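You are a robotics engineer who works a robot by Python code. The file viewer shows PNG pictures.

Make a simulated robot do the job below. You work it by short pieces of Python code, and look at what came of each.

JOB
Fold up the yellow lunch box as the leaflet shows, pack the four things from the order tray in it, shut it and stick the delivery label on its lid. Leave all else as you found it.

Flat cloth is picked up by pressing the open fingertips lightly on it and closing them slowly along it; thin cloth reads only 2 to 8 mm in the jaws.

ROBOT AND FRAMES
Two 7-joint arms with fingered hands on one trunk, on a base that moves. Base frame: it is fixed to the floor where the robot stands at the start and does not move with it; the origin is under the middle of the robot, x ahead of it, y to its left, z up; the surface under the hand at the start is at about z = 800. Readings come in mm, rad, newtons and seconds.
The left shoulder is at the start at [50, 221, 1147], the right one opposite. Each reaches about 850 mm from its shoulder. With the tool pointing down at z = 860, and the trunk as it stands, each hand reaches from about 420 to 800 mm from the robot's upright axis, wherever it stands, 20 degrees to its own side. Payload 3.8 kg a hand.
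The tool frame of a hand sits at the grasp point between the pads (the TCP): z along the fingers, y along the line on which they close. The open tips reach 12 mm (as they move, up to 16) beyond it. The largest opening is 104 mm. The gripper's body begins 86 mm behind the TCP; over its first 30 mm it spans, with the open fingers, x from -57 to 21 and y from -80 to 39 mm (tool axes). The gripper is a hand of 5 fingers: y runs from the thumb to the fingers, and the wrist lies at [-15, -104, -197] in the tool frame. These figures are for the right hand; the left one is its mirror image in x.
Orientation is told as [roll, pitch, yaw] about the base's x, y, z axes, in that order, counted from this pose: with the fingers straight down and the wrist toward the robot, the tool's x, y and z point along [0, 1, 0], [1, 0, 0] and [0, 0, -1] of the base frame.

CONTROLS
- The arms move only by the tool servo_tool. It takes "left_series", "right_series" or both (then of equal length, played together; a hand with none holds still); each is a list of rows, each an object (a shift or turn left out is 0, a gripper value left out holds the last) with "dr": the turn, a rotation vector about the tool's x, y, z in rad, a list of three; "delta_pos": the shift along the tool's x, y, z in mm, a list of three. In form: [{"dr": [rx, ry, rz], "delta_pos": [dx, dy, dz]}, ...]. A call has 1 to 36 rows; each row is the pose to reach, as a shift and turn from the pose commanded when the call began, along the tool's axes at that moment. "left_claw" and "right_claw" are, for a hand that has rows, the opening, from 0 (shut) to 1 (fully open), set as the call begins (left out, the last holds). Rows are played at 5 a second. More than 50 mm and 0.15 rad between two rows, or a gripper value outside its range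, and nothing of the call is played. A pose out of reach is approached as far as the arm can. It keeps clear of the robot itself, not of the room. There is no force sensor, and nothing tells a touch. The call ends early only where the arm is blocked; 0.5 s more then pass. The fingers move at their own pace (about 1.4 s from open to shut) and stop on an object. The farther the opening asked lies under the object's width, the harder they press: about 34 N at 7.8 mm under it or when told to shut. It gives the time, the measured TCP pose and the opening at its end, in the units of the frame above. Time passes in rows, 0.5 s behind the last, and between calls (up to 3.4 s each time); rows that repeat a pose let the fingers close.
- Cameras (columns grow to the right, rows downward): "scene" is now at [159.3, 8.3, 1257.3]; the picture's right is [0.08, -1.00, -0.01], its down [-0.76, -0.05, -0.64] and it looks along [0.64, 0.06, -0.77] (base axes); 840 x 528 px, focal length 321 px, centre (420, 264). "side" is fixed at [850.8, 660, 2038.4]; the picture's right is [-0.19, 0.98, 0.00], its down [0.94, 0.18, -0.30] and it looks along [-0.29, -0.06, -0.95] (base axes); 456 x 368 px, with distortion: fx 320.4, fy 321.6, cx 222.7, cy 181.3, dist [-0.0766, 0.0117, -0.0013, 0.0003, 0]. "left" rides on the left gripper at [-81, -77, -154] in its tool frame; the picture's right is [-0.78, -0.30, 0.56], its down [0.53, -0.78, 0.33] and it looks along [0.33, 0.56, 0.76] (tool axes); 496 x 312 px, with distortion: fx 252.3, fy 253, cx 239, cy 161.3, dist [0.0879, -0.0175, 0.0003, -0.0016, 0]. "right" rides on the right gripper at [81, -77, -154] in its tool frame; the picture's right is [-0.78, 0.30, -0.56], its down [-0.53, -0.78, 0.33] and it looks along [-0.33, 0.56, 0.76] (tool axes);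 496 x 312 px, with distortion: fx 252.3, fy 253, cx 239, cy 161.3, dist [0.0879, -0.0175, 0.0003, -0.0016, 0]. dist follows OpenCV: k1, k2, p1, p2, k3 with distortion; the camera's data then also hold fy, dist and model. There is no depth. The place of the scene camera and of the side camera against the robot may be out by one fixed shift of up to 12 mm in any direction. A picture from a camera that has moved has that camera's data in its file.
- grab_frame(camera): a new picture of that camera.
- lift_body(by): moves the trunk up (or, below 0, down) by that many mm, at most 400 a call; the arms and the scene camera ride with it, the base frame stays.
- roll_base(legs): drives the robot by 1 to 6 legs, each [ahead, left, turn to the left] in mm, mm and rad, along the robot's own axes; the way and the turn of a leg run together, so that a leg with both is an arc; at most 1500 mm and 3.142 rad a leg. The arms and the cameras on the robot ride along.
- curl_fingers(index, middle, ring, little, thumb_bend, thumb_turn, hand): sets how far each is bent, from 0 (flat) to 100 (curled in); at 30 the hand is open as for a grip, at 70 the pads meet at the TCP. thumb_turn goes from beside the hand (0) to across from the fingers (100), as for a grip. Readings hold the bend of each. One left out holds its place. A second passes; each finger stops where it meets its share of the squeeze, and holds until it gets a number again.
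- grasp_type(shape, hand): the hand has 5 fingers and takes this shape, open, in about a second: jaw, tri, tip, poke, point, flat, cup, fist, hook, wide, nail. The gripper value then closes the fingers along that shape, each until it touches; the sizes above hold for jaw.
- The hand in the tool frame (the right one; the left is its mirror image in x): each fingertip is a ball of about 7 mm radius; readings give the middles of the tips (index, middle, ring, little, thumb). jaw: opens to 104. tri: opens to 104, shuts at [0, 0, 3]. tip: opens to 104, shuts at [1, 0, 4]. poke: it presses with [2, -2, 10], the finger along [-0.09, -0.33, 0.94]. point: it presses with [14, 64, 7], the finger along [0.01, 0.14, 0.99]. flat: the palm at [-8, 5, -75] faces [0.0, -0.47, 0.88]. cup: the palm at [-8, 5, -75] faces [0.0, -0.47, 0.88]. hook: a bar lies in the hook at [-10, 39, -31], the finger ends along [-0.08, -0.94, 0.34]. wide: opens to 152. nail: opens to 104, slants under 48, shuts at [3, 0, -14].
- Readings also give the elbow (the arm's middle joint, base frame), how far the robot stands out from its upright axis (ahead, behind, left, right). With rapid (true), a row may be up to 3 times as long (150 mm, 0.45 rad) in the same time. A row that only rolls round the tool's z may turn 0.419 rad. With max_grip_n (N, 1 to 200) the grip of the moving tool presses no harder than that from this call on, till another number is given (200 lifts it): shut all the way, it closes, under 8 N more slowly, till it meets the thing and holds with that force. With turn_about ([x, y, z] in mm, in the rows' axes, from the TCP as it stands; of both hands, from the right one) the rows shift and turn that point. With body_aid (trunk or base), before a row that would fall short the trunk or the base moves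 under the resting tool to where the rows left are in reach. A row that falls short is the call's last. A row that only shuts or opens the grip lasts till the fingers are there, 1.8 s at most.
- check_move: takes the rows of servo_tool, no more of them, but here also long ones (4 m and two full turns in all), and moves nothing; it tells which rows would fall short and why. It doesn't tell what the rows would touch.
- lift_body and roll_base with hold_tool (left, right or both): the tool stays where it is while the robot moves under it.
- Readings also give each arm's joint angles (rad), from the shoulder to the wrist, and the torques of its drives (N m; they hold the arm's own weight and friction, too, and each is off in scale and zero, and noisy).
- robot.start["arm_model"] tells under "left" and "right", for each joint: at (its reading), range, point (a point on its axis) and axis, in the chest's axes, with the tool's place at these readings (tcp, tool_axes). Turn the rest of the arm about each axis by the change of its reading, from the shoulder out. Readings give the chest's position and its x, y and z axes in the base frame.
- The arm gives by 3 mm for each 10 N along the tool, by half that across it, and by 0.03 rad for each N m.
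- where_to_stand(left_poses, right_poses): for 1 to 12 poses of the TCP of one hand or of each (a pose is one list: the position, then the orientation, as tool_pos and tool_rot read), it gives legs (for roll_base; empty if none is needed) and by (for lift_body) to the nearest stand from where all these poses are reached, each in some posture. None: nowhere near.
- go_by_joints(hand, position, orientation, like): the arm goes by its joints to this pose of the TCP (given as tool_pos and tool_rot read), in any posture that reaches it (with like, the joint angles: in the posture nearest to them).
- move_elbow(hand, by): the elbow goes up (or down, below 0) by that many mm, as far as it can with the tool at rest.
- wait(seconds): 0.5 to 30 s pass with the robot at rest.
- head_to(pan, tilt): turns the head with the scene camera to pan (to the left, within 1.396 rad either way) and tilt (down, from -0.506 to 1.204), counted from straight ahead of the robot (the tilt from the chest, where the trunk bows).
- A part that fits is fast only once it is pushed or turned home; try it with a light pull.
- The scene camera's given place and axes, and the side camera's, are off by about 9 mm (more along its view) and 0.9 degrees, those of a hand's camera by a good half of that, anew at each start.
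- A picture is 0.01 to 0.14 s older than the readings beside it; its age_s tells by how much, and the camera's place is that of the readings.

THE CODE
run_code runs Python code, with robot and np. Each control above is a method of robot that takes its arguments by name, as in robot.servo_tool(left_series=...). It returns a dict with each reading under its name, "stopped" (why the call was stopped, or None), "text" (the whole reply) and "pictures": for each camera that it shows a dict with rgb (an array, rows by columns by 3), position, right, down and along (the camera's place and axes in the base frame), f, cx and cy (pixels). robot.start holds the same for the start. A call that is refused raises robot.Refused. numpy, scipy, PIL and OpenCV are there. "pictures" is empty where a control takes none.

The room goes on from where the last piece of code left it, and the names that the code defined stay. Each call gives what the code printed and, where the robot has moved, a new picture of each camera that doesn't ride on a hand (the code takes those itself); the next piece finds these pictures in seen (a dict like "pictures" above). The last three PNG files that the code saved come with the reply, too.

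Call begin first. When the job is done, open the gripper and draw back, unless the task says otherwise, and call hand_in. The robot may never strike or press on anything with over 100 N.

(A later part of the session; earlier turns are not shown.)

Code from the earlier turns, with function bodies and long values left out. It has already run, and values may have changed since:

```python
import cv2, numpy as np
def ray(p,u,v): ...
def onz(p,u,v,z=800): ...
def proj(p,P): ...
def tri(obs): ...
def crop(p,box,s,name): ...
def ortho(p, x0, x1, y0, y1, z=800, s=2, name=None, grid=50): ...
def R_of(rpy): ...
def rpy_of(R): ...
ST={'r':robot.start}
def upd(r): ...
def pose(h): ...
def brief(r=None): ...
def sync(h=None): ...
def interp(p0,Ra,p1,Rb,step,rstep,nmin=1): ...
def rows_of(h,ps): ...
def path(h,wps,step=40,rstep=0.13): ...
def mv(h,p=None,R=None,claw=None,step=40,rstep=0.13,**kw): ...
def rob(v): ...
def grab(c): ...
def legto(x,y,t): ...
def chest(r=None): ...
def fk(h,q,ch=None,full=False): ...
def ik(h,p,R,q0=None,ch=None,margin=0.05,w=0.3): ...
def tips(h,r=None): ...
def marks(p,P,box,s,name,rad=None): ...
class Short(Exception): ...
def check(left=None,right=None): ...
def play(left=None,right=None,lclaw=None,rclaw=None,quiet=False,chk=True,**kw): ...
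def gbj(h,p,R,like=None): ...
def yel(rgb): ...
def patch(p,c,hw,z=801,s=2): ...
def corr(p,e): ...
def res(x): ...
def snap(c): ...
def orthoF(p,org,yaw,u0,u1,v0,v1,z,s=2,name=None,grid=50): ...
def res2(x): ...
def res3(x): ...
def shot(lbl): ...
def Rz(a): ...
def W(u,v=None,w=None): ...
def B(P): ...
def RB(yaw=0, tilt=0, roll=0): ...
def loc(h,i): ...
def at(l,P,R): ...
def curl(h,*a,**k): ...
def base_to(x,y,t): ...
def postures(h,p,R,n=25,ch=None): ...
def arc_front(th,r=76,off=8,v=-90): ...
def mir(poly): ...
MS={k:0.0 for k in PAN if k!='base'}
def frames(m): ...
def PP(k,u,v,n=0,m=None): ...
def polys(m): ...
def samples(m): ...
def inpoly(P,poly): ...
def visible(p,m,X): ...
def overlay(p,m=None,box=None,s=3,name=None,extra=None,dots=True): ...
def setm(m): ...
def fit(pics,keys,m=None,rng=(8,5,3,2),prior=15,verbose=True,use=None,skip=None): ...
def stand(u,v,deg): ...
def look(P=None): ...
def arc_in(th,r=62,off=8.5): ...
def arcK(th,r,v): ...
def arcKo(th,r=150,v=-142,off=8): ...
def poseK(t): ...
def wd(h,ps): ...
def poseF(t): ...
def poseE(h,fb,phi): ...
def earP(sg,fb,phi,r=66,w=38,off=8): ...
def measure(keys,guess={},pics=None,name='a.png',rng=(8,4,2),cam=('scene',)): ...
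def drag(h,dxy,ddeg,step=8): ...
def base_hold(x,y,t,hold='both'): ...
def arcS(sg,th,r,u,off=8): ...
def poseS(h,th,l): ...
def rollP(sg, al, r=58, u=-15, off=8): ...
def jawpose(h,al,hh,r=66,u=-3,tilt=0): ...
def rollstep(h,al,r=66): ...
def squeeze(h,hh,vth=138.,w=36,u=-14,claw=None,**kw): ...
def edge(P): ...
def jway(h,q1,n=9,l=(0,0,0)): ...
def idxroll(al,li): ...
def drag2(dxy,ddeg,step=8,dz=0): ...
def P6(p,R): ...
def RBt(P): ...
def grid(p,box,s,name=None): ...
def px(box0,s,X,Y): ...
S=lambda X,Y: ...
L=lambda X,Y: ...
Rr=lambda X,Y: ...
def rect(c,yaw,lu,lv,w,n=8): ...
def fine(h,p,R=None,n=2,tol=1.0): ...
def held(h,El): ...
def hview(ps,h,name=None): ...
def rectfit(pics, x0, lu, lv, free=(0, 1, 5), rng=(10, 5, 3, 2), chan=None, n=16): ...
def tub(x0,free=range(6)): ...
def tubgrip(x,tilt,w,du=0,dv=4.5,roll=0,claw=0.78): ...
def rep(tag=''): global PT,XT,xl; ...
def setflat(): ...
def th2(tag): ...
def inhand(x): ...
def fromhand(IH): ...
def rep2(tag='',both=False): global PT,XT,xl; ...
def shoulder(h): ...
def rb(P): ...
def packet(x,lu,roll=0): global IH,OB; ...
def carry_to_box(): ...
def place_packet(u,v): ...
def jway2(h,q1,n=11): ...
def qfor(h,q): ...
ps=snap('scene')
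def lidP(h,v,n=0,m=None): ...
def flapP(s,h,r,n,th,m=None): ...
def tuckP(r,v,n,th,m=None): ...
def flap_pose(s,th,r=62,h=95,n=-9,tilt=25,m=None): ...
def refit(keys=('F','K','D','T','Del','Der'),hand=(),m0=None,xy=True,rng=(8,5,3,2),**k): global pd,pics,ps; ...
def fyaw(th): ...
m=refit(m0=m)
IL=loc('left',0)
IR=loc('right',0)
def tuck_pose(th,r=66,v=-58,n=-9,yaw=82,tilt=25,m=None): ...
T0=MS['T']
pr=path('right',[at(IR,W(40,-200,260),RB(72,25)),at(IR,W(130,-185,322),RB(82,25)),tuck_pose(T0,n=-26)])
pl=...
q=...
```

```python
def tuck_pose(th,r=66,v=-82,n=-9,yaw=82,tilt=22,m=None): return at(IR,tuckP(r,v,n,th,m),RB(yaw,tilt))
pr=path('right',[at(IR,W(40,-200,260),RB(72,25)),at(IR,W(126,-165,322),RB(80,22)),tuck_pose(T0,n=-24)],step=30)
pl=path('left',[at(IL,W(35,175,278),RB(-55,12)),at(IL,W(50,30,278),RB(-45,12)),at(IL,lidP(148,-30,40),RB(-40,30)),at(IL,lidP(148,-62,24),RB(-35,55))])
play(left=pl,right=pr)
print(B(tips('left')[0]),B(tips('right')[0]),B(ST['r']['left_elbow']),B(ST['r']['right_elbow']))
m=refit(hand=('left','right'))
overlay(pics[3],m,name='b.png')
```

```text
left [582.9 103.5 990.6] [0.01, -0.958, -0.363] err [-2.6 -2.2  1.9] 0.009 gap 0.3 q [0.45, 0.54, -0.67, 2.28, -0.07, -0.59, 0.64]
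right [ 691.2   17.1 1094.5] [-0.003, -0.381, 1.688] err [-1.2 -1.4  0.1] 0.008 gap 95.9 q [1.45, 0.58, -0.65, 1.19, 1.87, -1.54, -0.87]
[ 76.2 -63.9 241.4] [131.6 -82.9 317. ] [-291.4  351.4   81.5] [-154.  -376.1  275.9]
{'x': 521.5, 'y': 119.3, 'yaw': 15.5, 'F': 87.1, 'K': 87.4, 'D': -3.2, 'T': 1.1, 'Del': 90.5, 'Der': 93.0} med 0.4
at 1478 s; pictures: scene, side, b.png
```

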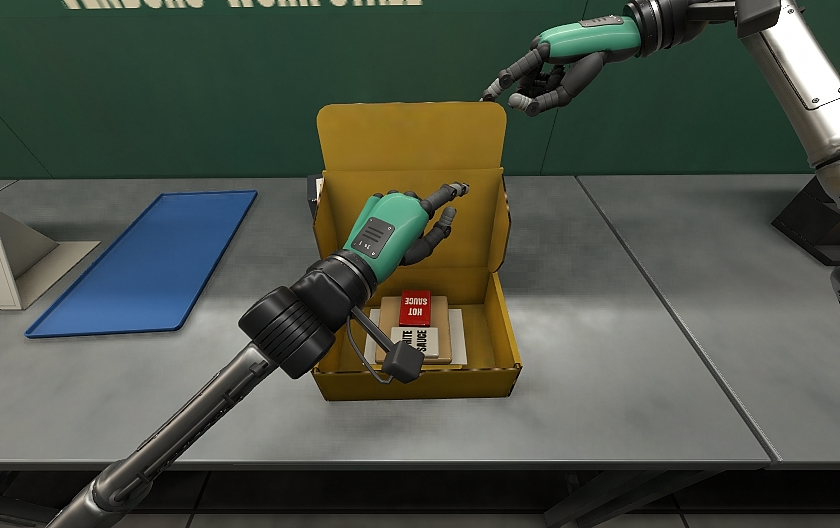

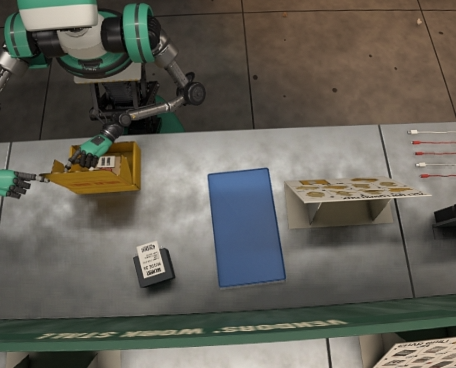

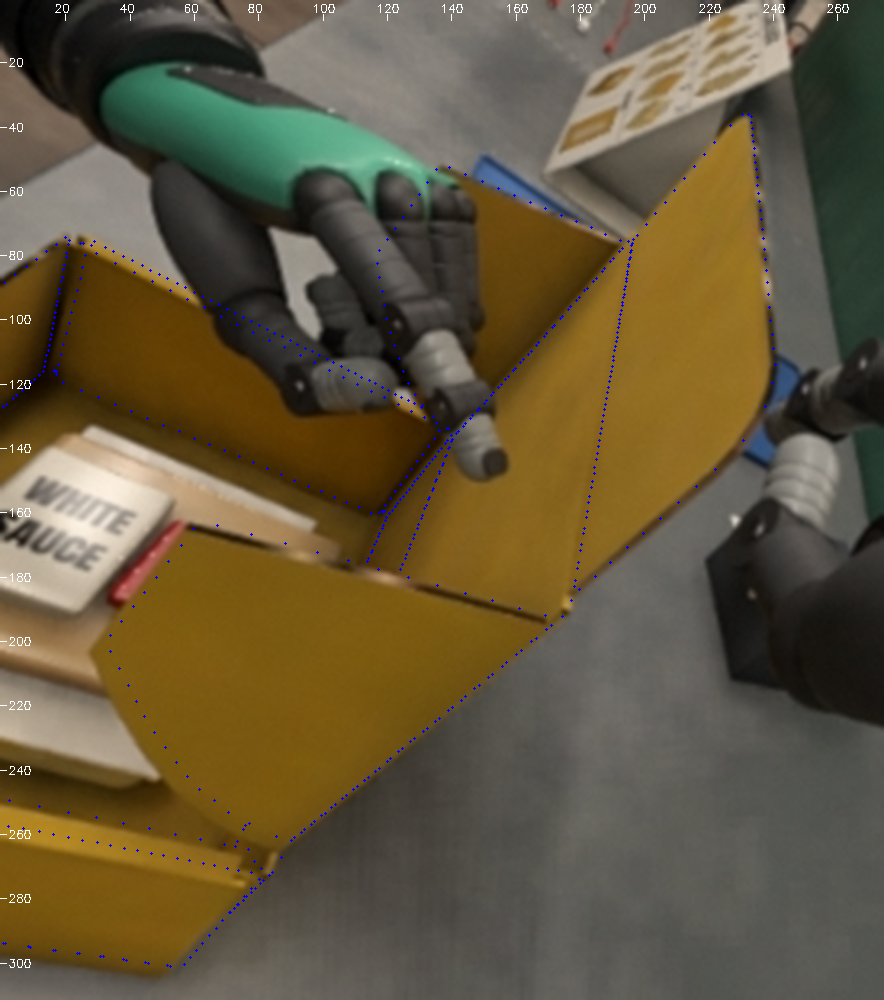

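```python
play(left=path('left',[at(IL,lidP(144,-62,9),RB(-35,55))],step=6),quiet=True)
play(right=path('right',[tuck_pose(t) for t in (-3,3,9,15,22,29,36,43,50,56)],step=10))
print(B(tips('left')[0]),B(tips('right')[0]))
m=refit(hand=('left','right'),m0=dict(MS,T=52))
overlay(pics[3],m,name='b.png'); overlay(ps,m,name='a.png')
```

```text
right [ 622.7    0.6 1080.9] [0.002, -0.391, 1.681] err [0.5 1.  1.9] 0.014 gap 95.9 q [1.25, 0.79, -0.57, 1.6, 1.95, -1.44, -0.72]
[ 87.8 -64.2 235.6] [ 61.5 -82.1 305.2]
{'x': 529.0, 'y': 120.1, 'yaw': 16.6, 'F': 87.1, 'K': 87.1, 'D': 2.7, 'T': 42.5, 'Del': 89.5, 'Der': 92.8} med 0.41
at 1482 s; pictures: scene, side, b.png, a.png
```

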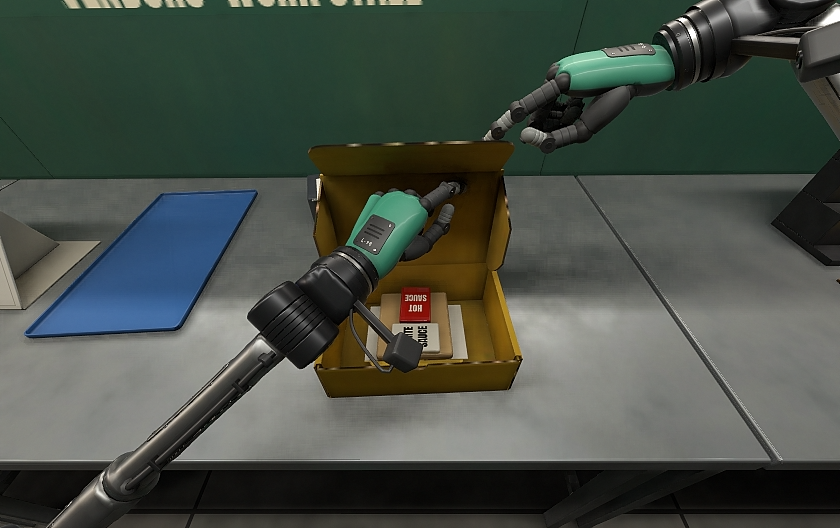

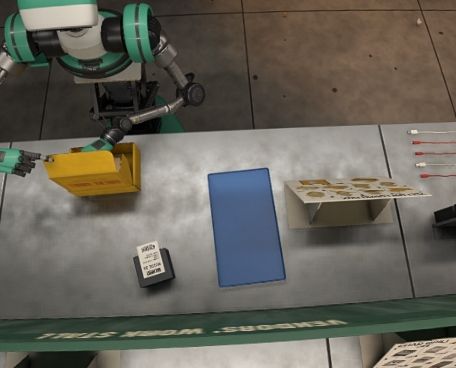

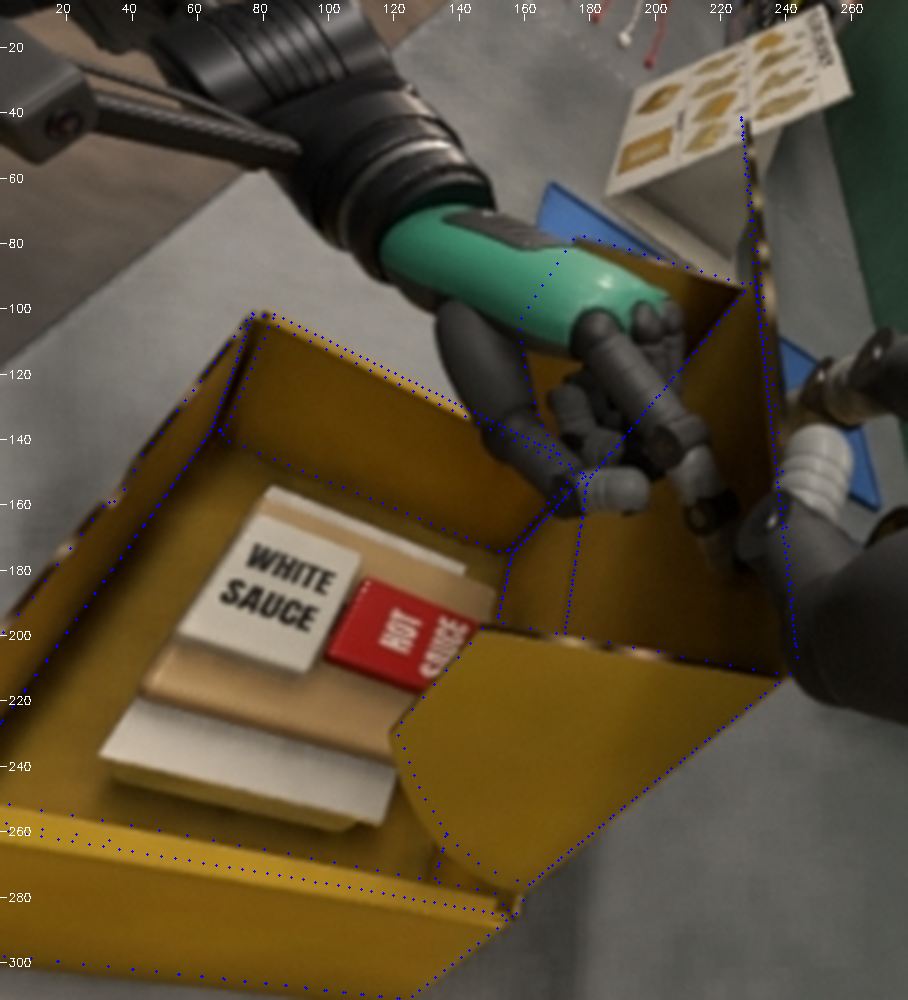

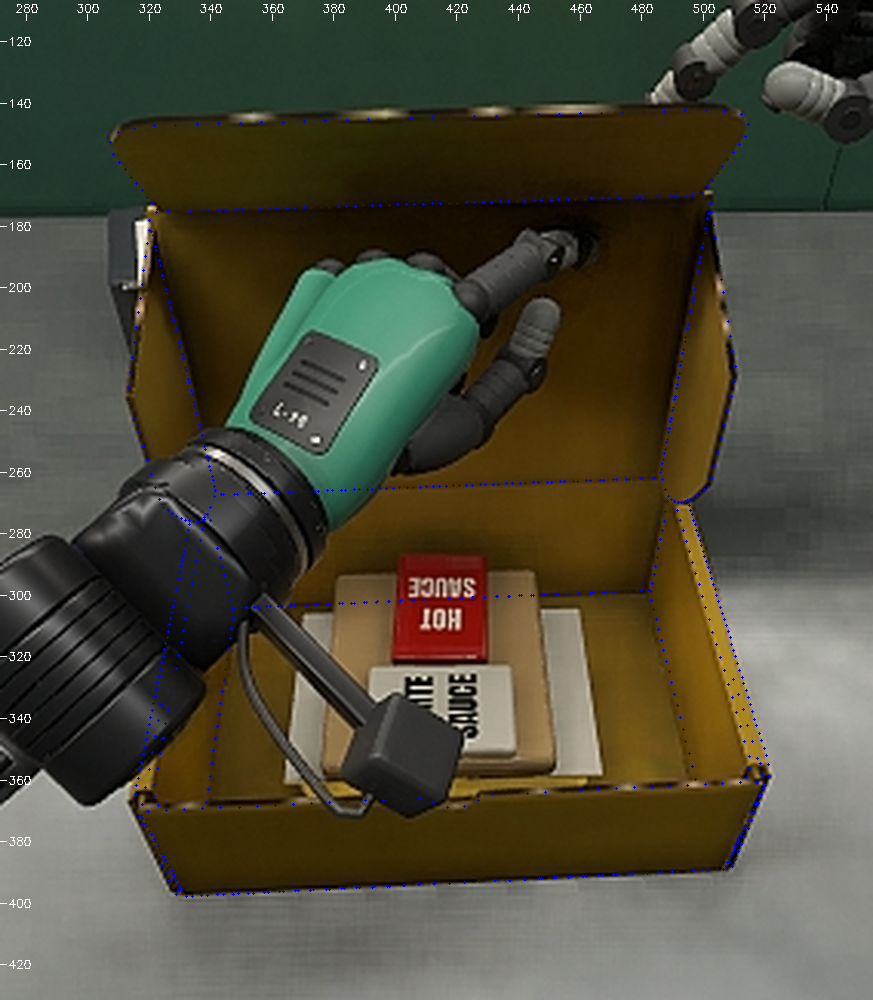

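```python
setm(m)
t=B(tips('right')[0]); print(t,B(tuckP(66,-82,-9,MS['T'])),B(tips('left')[0]),B(lidP(144,-62,9)))
play(right=path('right',[tuck_pose(t) for t in (48,54,60,65,70)],step=8))
m=refit(hand=('left','right'),m0=dict(MS,T=68))
overlay(pics[3],m,name='b.png')
```

```text
[ 51.9 -82.1 305.2] [ 52.2 -82.  308.3] [ 78.8 -64.9 235.6] [ 80.9 -62.  233.9]
right [ 604.8   -5.1 1063.9] [0.002, -0.39, 1.707] err [-0.4  0.3  2. ] 0.015 gap 0.0 q [1.18, 0.83, -0.55, 1.68, 1.97, -1.42, -0.74]
{'x': 529.5, 'y': 120.1, 'yaw': 16.2, 'F': 87.0, 'K': 88.4, 'D': 0.5, 'T': 65.9, 'Del': 89.4, 'Der': 92.6} med 0.42
at 1483 s; pictures: scene, side, b.png
```

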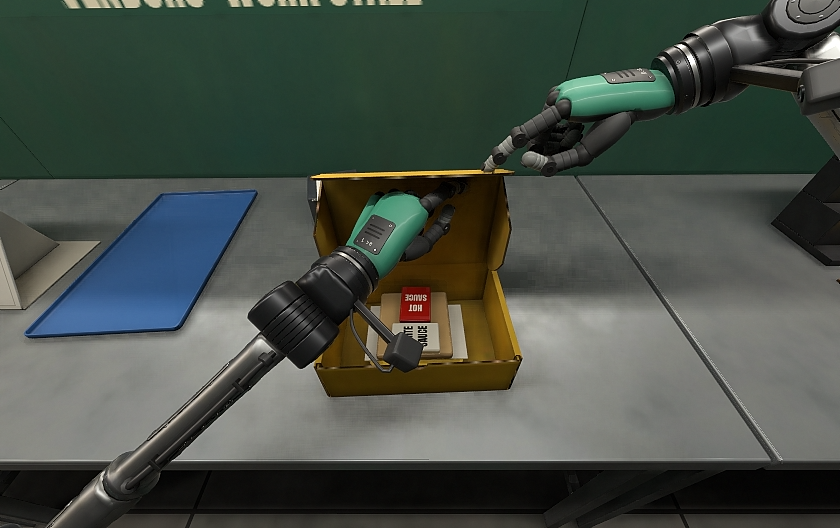

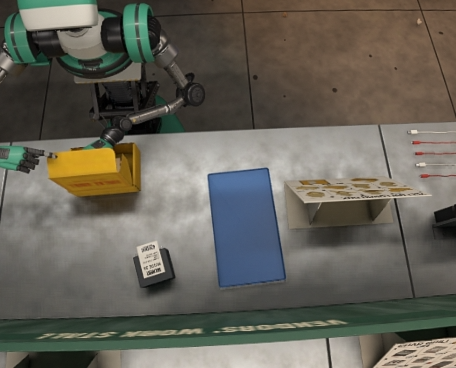

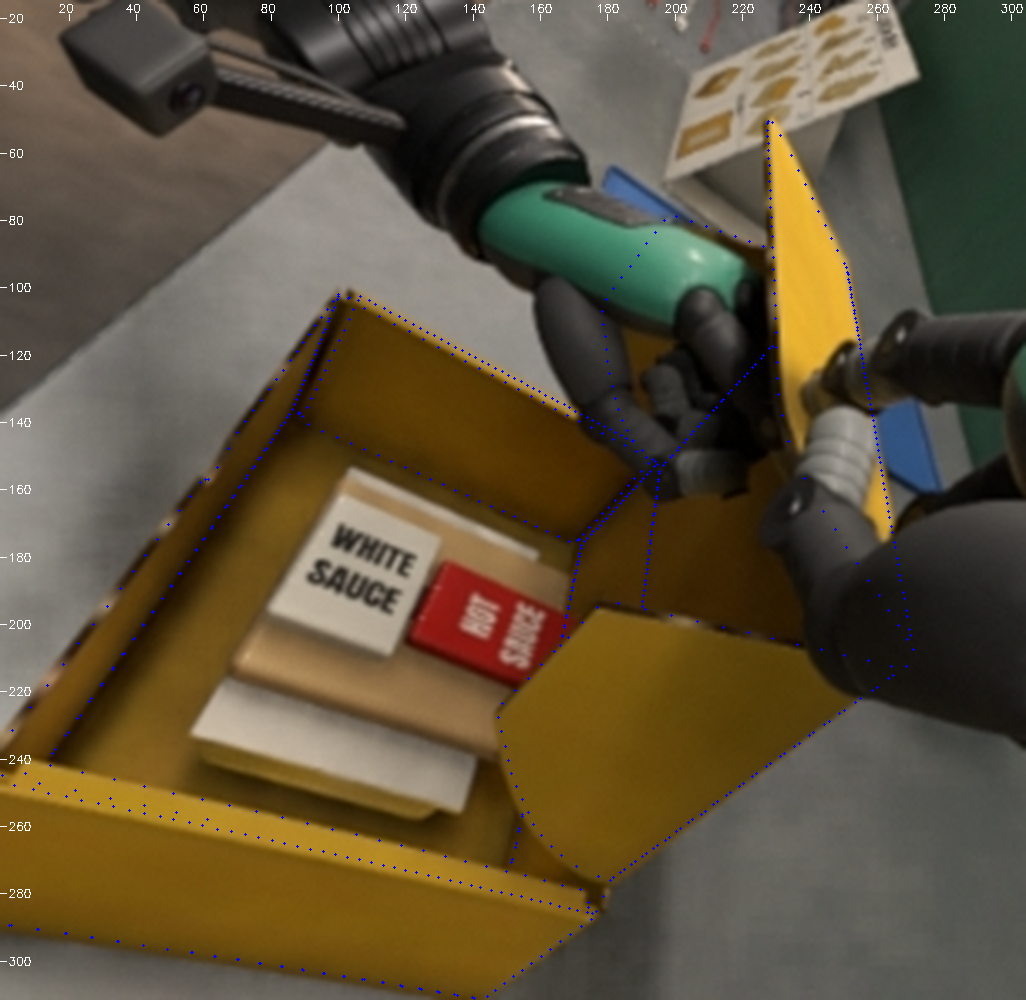

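```python
setm(m)
play(left=path('left',[at(IL,lidP(140,-62,12),RB(-35,55)),at(IL,lidP(98,-62,12),RB(-35,57))],step=10),quiet=True)
play(right=path('right',[tuck_pose(t) for t in (72,78,84,90,95,100)],step=8))
m=refit(hand=('left','right'),m0=dict(MS,T=97))
overlay(pics[3],m,name='b.png'); overlay(pics[2],m,name='c.png')
```

```text
right [ 596.8   -9.  1031.1] [0.0, -0.391, 1.719] err [-1.2 -1.2  1.7] 0.008 gap 96.0 q [1.07, 0.86, -0.53, 1.73, 1.97, -1.38, -0.79]
{'x': 530.0, 'y': 119.8, 'yaw': 16.2, 'F': 87.0, 'K': 87.1, 'D': 5.9, 'T': 88.9, 'Del': 89.2, 'Der': 93.3} med 0.43
at 1487 s; pictures: scene, side, b.png, c.png
```

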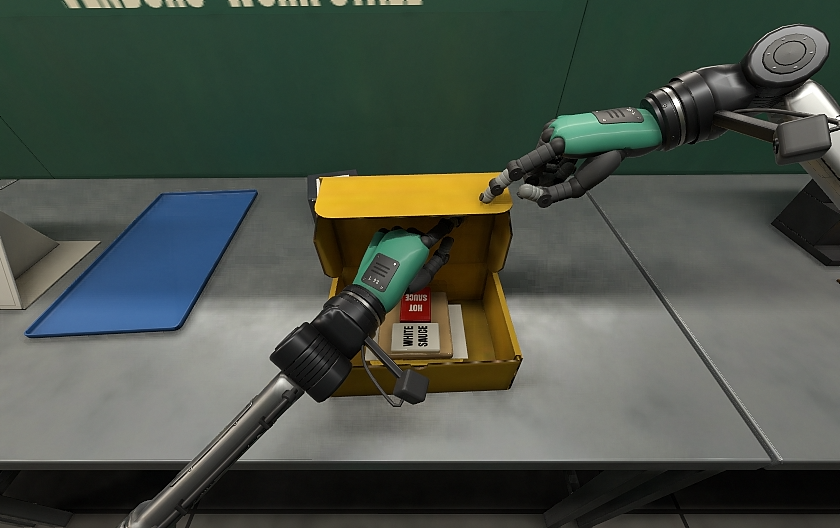

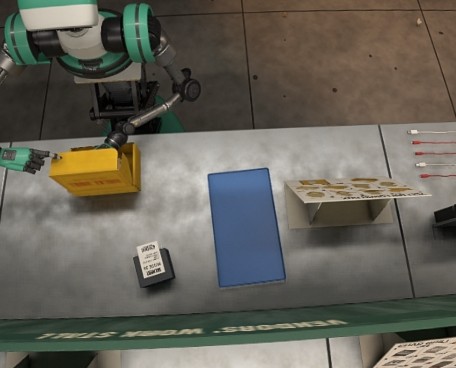

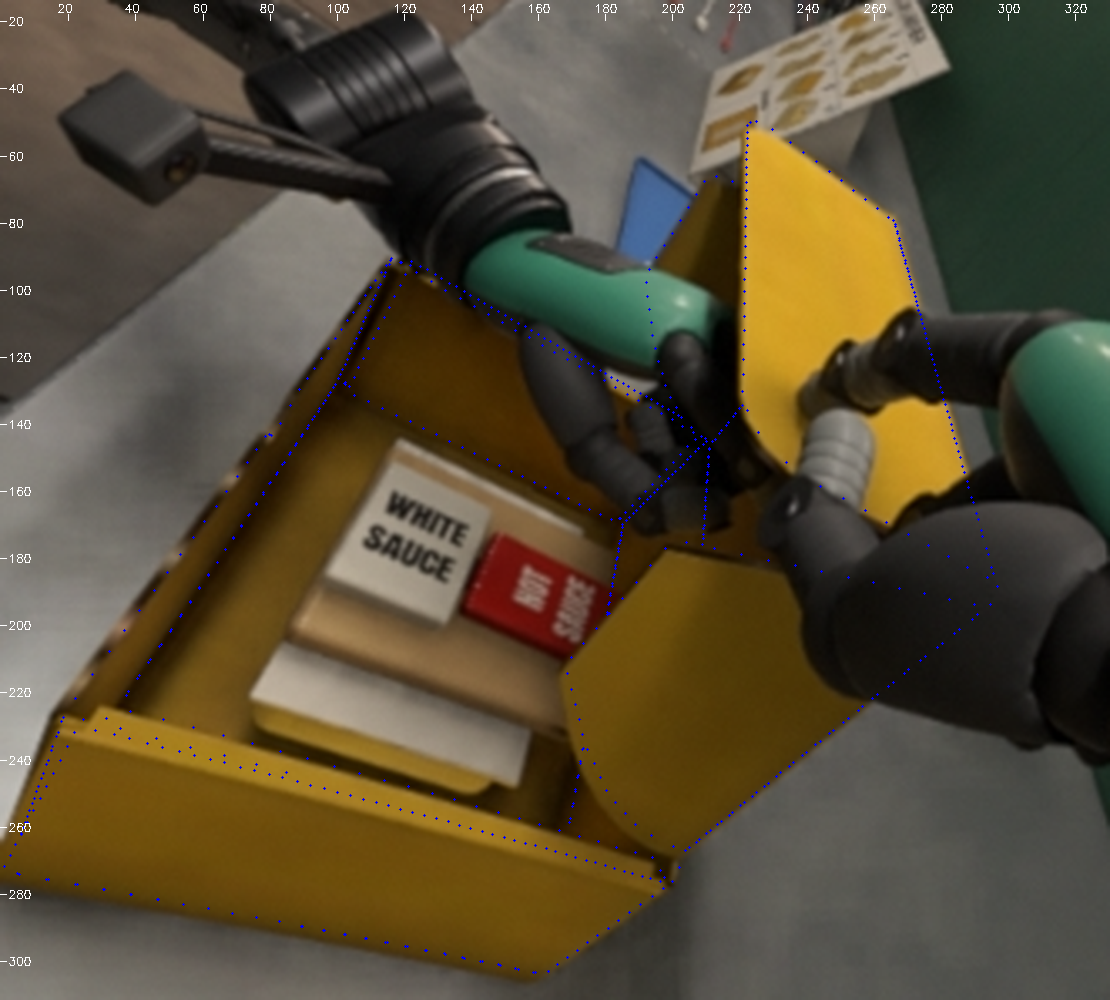

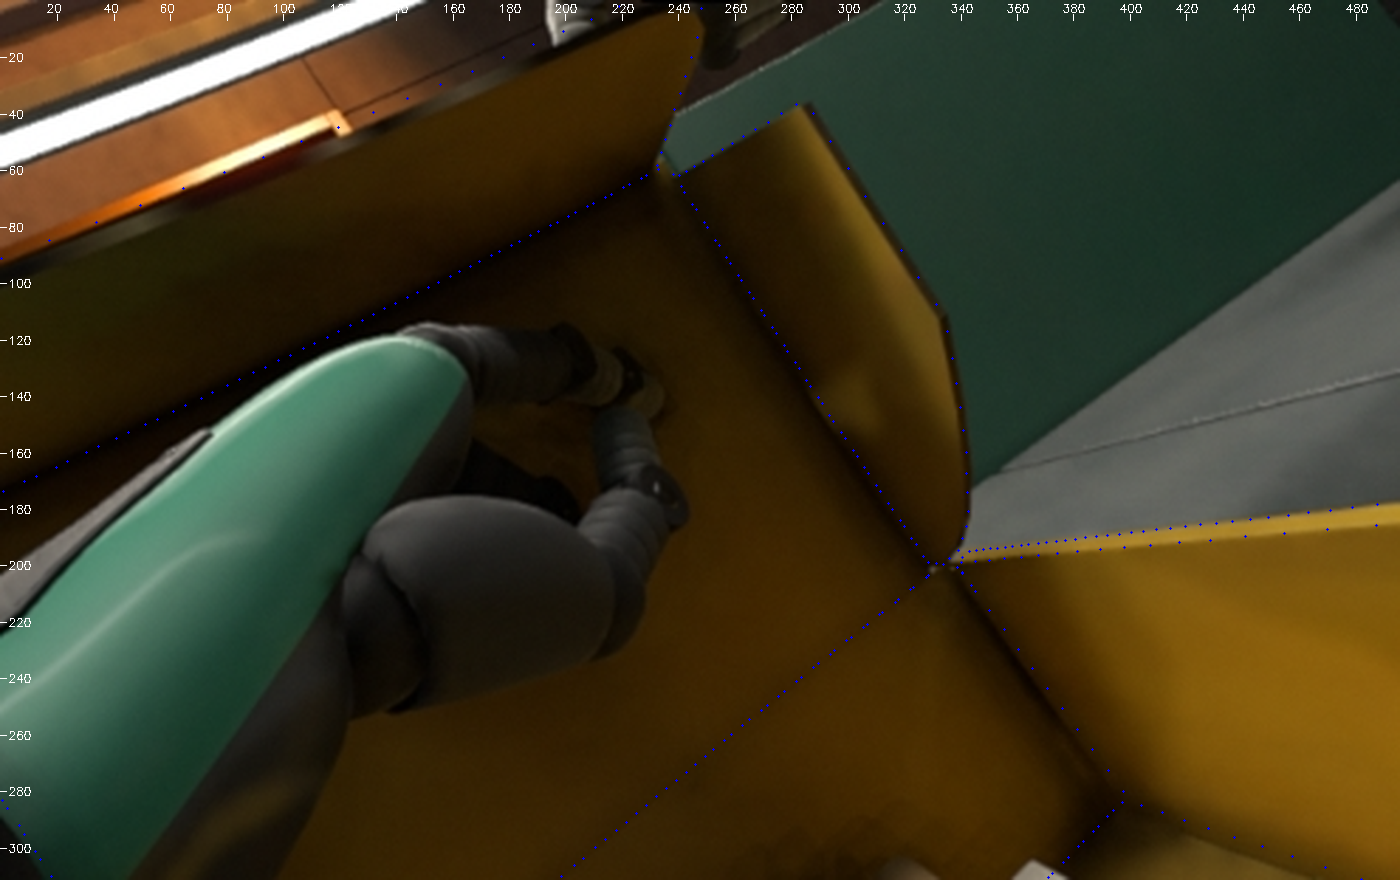

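```python
pl=path('left',[at(IL,W(40,-45,183),RB(-40,52)),at(IL,W(-12,0,175),RB(-55,35)),at(IL,W(-25,80,175),RB(-65,20)),at(IL,W(-25,170,185),RB(-70,15))],step=25)
print(wd('left',pl)); print(check(left=pl))
play(left=pl)
m=refit(hand=('left','right'),m0=m)
overlay(pics[3],m,name='b.png'); overlay(pics[2],m,name='c.png')
```

```text
[328, 309, 295, 285, 278, 275, 279, 287, 296, 307, 318, 329, 342, 355]
(True, 'every row is in reach')
left [432.6 330.4 970. ] [-0.001, -0.261, -0.943] err [-0.8 -3.   0.8] 0.005 gap 0.0 q [1.07, 1.64, -0.89, 2.13, 2.29, -0.9, -0.92]
{'x': 529.7, 'y': 120.0, 'yaw': 16.0, 'F': 88.0, 'K': 87.4, 'D': 5.0, 'T': 90.8, 'Del': 89.6, 'Der': 93.1} med 0.38
at 1490 s; pictures: scene, side, b.png, c.png
```

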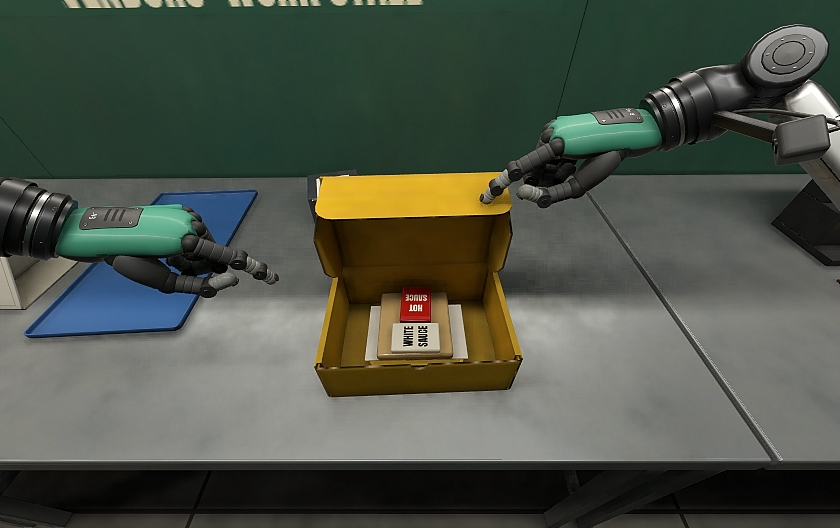

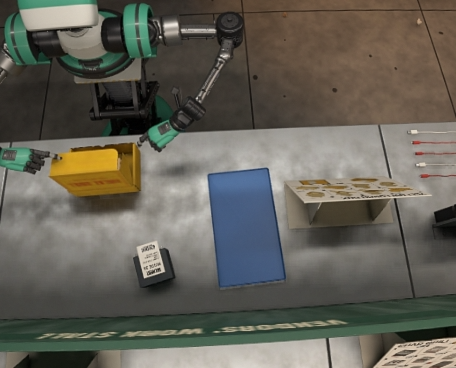

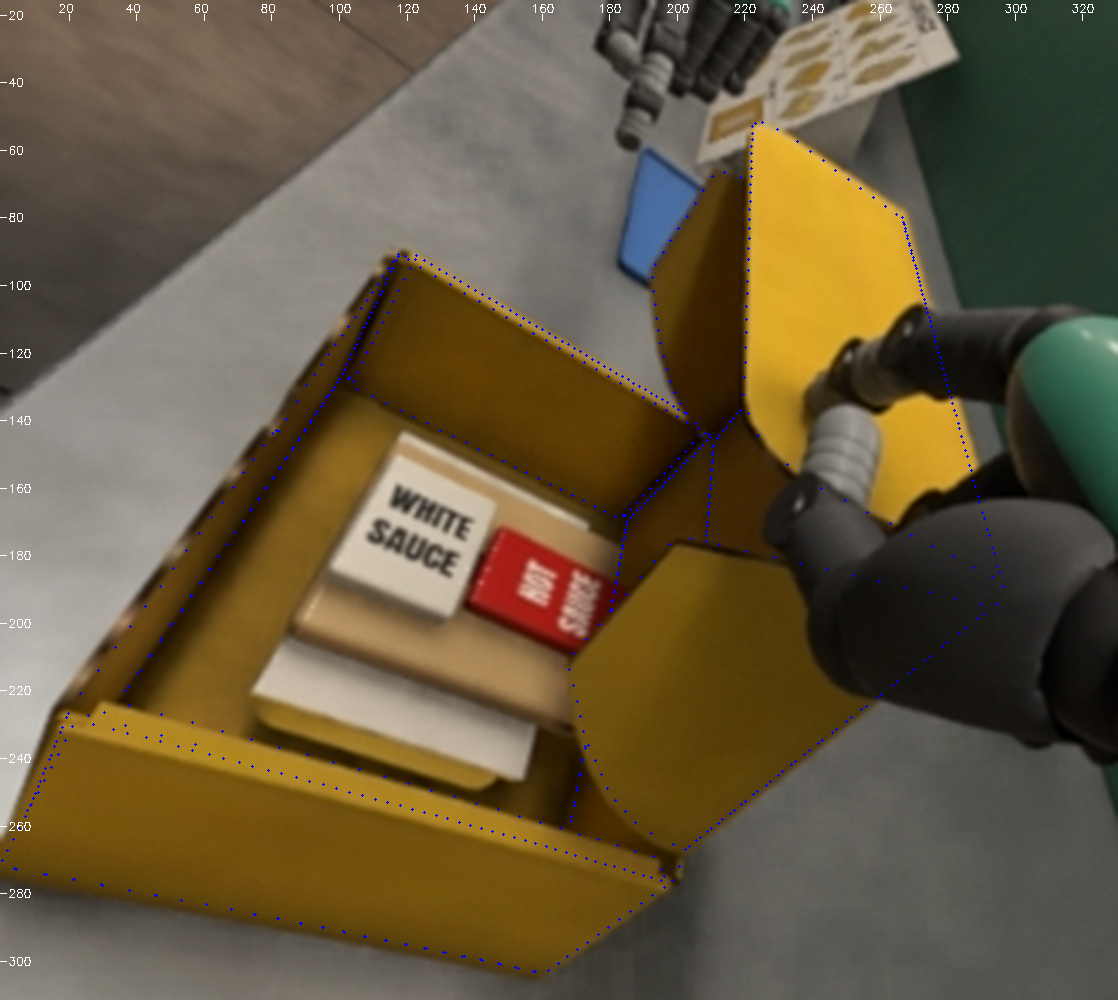

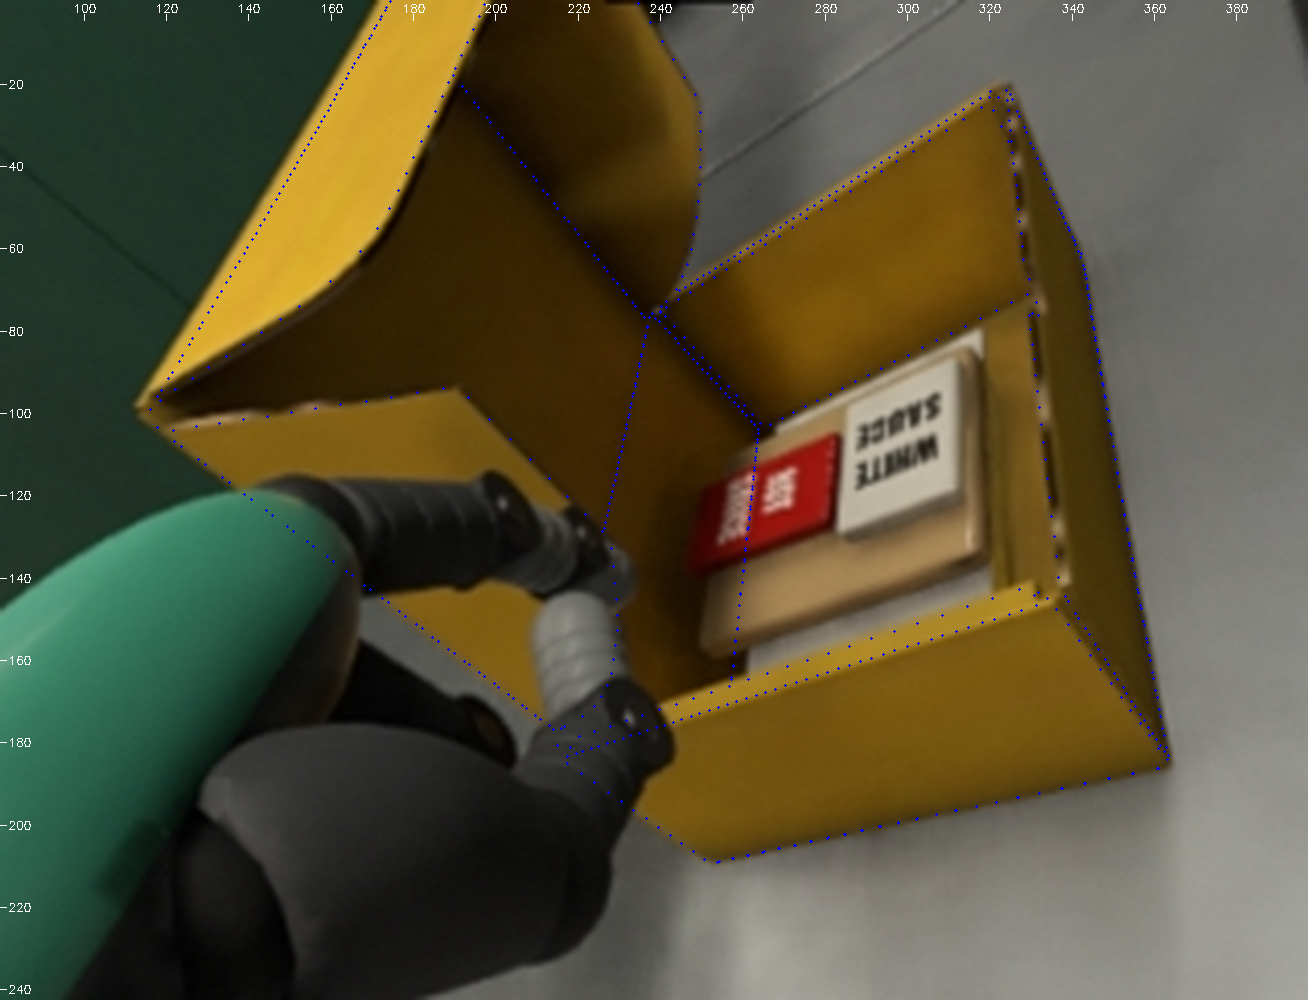

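```python
upd(robot.move_elbow(hand='left',by=-90)); sync('left'); print(ST['r']['left_joint angles'],B(ST['r']['left_elbow']))
setm(m)
def onpanel(k,P,m=None):
    R,t=frames(m or MS)[k]; return R.T@(np.array(P)-t)
print(onpanel('T',tips('right')[0])-[337,0,0])
def phi(m=None): m=m or MS; return 180-m['K']-m['D']
def mD(ph,**k): return dict(MS,D=180-MS['K']-ph,**k)
def tp(ph,T,r=64,v=-82,n=-9,yaw=82,tilt=22): return tuck_pose(T,r,v,n,yaw,tilt,mD(ph))
print(phi())
play(right=path('right',[tp(ph,93,r=62) for ph in (86,83,80,77,74,71,68)],step=10))
m=refit(hand=('left','right'),m0=mD(68,T=93)); print(phi(m),onpanel('T',tips('right')[0],m)-[337,0,0])
overlay(pics[3],m,name='b.png'); overlay(pics[2],m,name='c.png')
```

```text
[2.11, 1.627, -1.888, 2.135, 2.229, -0.948, -0.873] [-364.5  523.9  319.2]
[ 57.2 -83.6  -6.1]
87.60069310425986
right [ 542.2  -23.3 1003.3] [-0.001, -0.394, 1.707] err [-1.3  0.4  2.6] 0.011 gap 0.0 q [0.84, 1.05, -0.45, 1.99, 2.03, -1.24, -0.79]
{'x': 529.5, 'y': 120.4, 'yaw': 16.1, 'F': 88.6, 'K': 91.8, 'D': 18.1, 'T': 91.4, 'Del': 90.2, 'Der': 93.8} med 0.39
70.04277889457947 [ 61.6 -82.4  -6. ]
at 1495 s; pictures: scene, side, b.png, c.png
```

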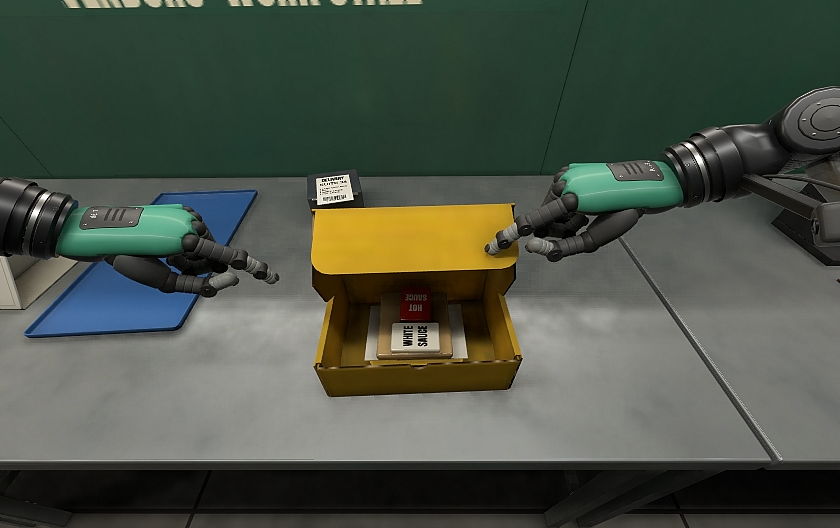

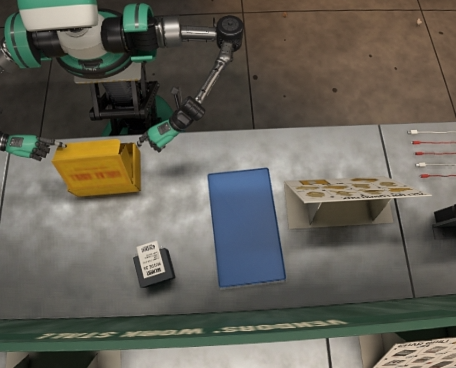

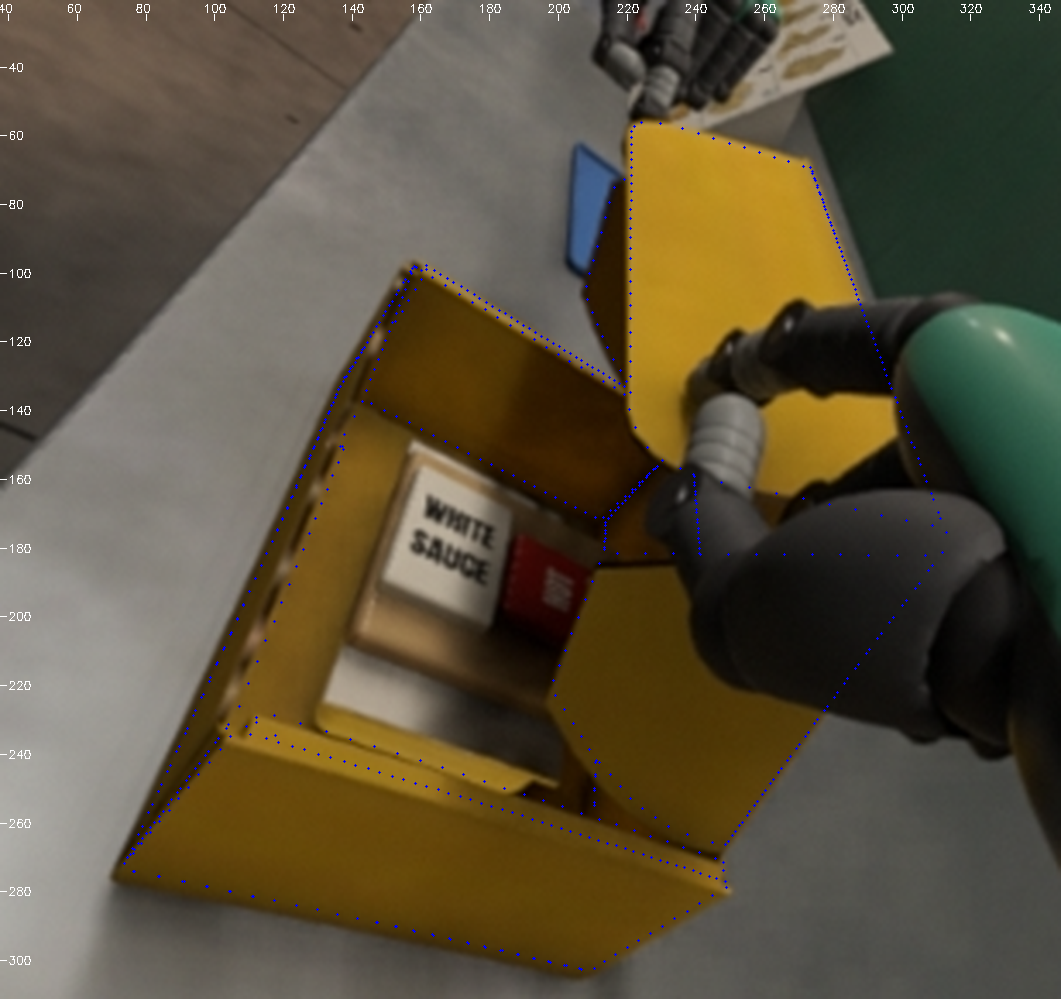

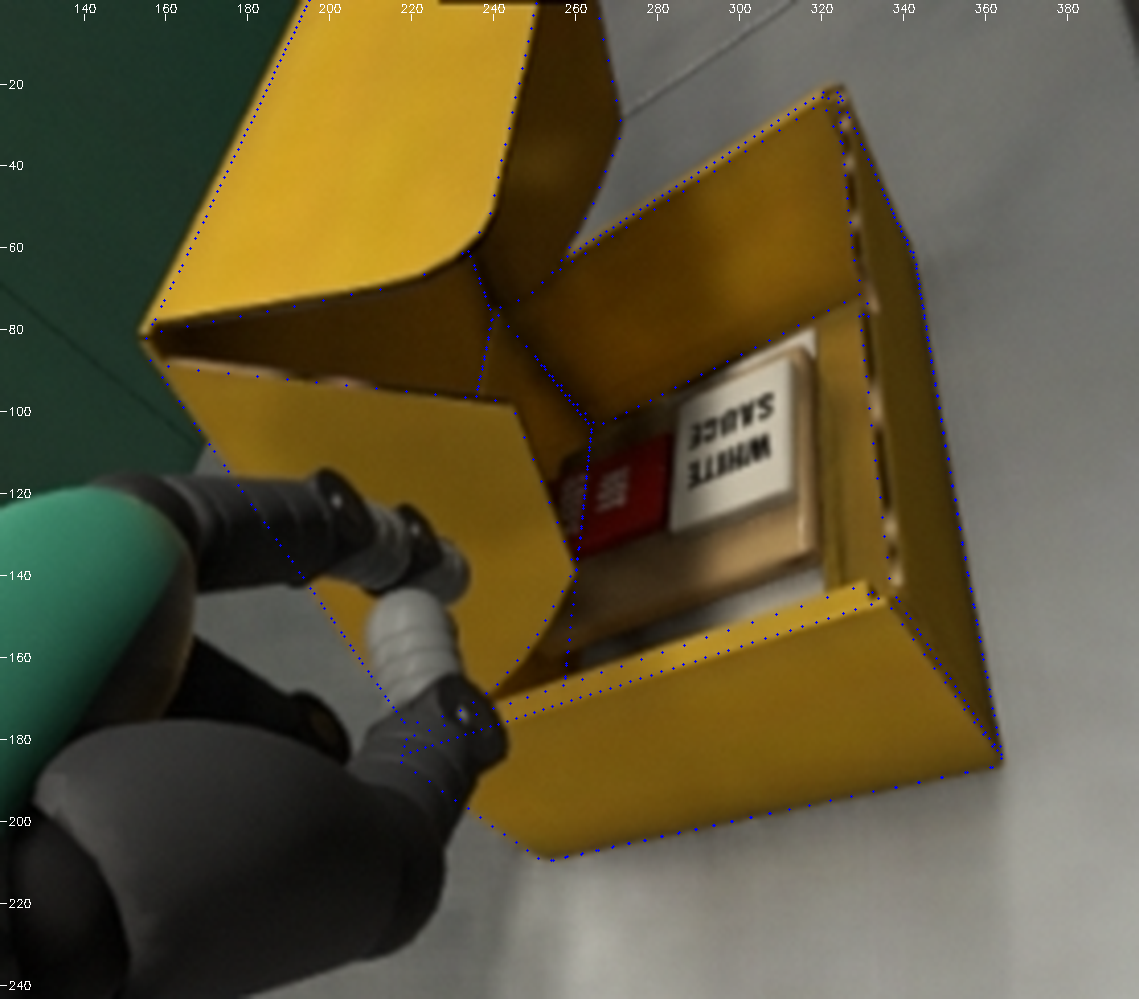

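```python
setm(m)
play(right=path('right',[tp(ph,94,r=62) for ph in (67,64,61,58,55,52,49)],step=10))
m=refit(hand=('left','right'),m0=mD(50,T=93)); print(phi(m),onpanel('T',tips('right')[0],m)-[337,0,0])
overlay(pics[3],m,name='b.png'); overlay(pics[2],m,name='c.png')
play(left=path('left',[at(IL,W(-10,270,230),RB(-60,15))]))
upd(robot.move_elbow(hand='left',by=-120)); sync('left'); print(ST['r']['left_joint angles'],B(ST['r']['left_elbow']))
```

```text
right [500.7 -36.6 956.2] [-0.001, -0.388, 1.709] err [-1.5 -1.4  3.1] 0.005 gap 96.0 q [0.56, 1.23, -0.36, 2.15, 2.1, -1.06, -0.91]
{'x': 529.6, 'y': 120.1, 'yaw': 16.1, 'F': 88.6, 'K': 93.1, 'D': 32.0, 'T': 93.4, 'Del': 87.6, 'Der': 89.7} med 0.38
54.919685435242215 [ 77.8 -83.3  -4.2]
left [ 410.3  429.5 1010.3] [0.003, -0.261, -0.766] err [-1.   0.4 -3.9] 0.003 gap 0.0 q [2.12, 1.78, -1.75, 1.99, 2.24, -1.14, -0.87]
[2.873, 1.887, -2.363, 1.99, 2.049, -1.304, -0.756] [-394.8  513.   249.3]
at 1500 s; pictures: scene, side, b.png, c.png
```

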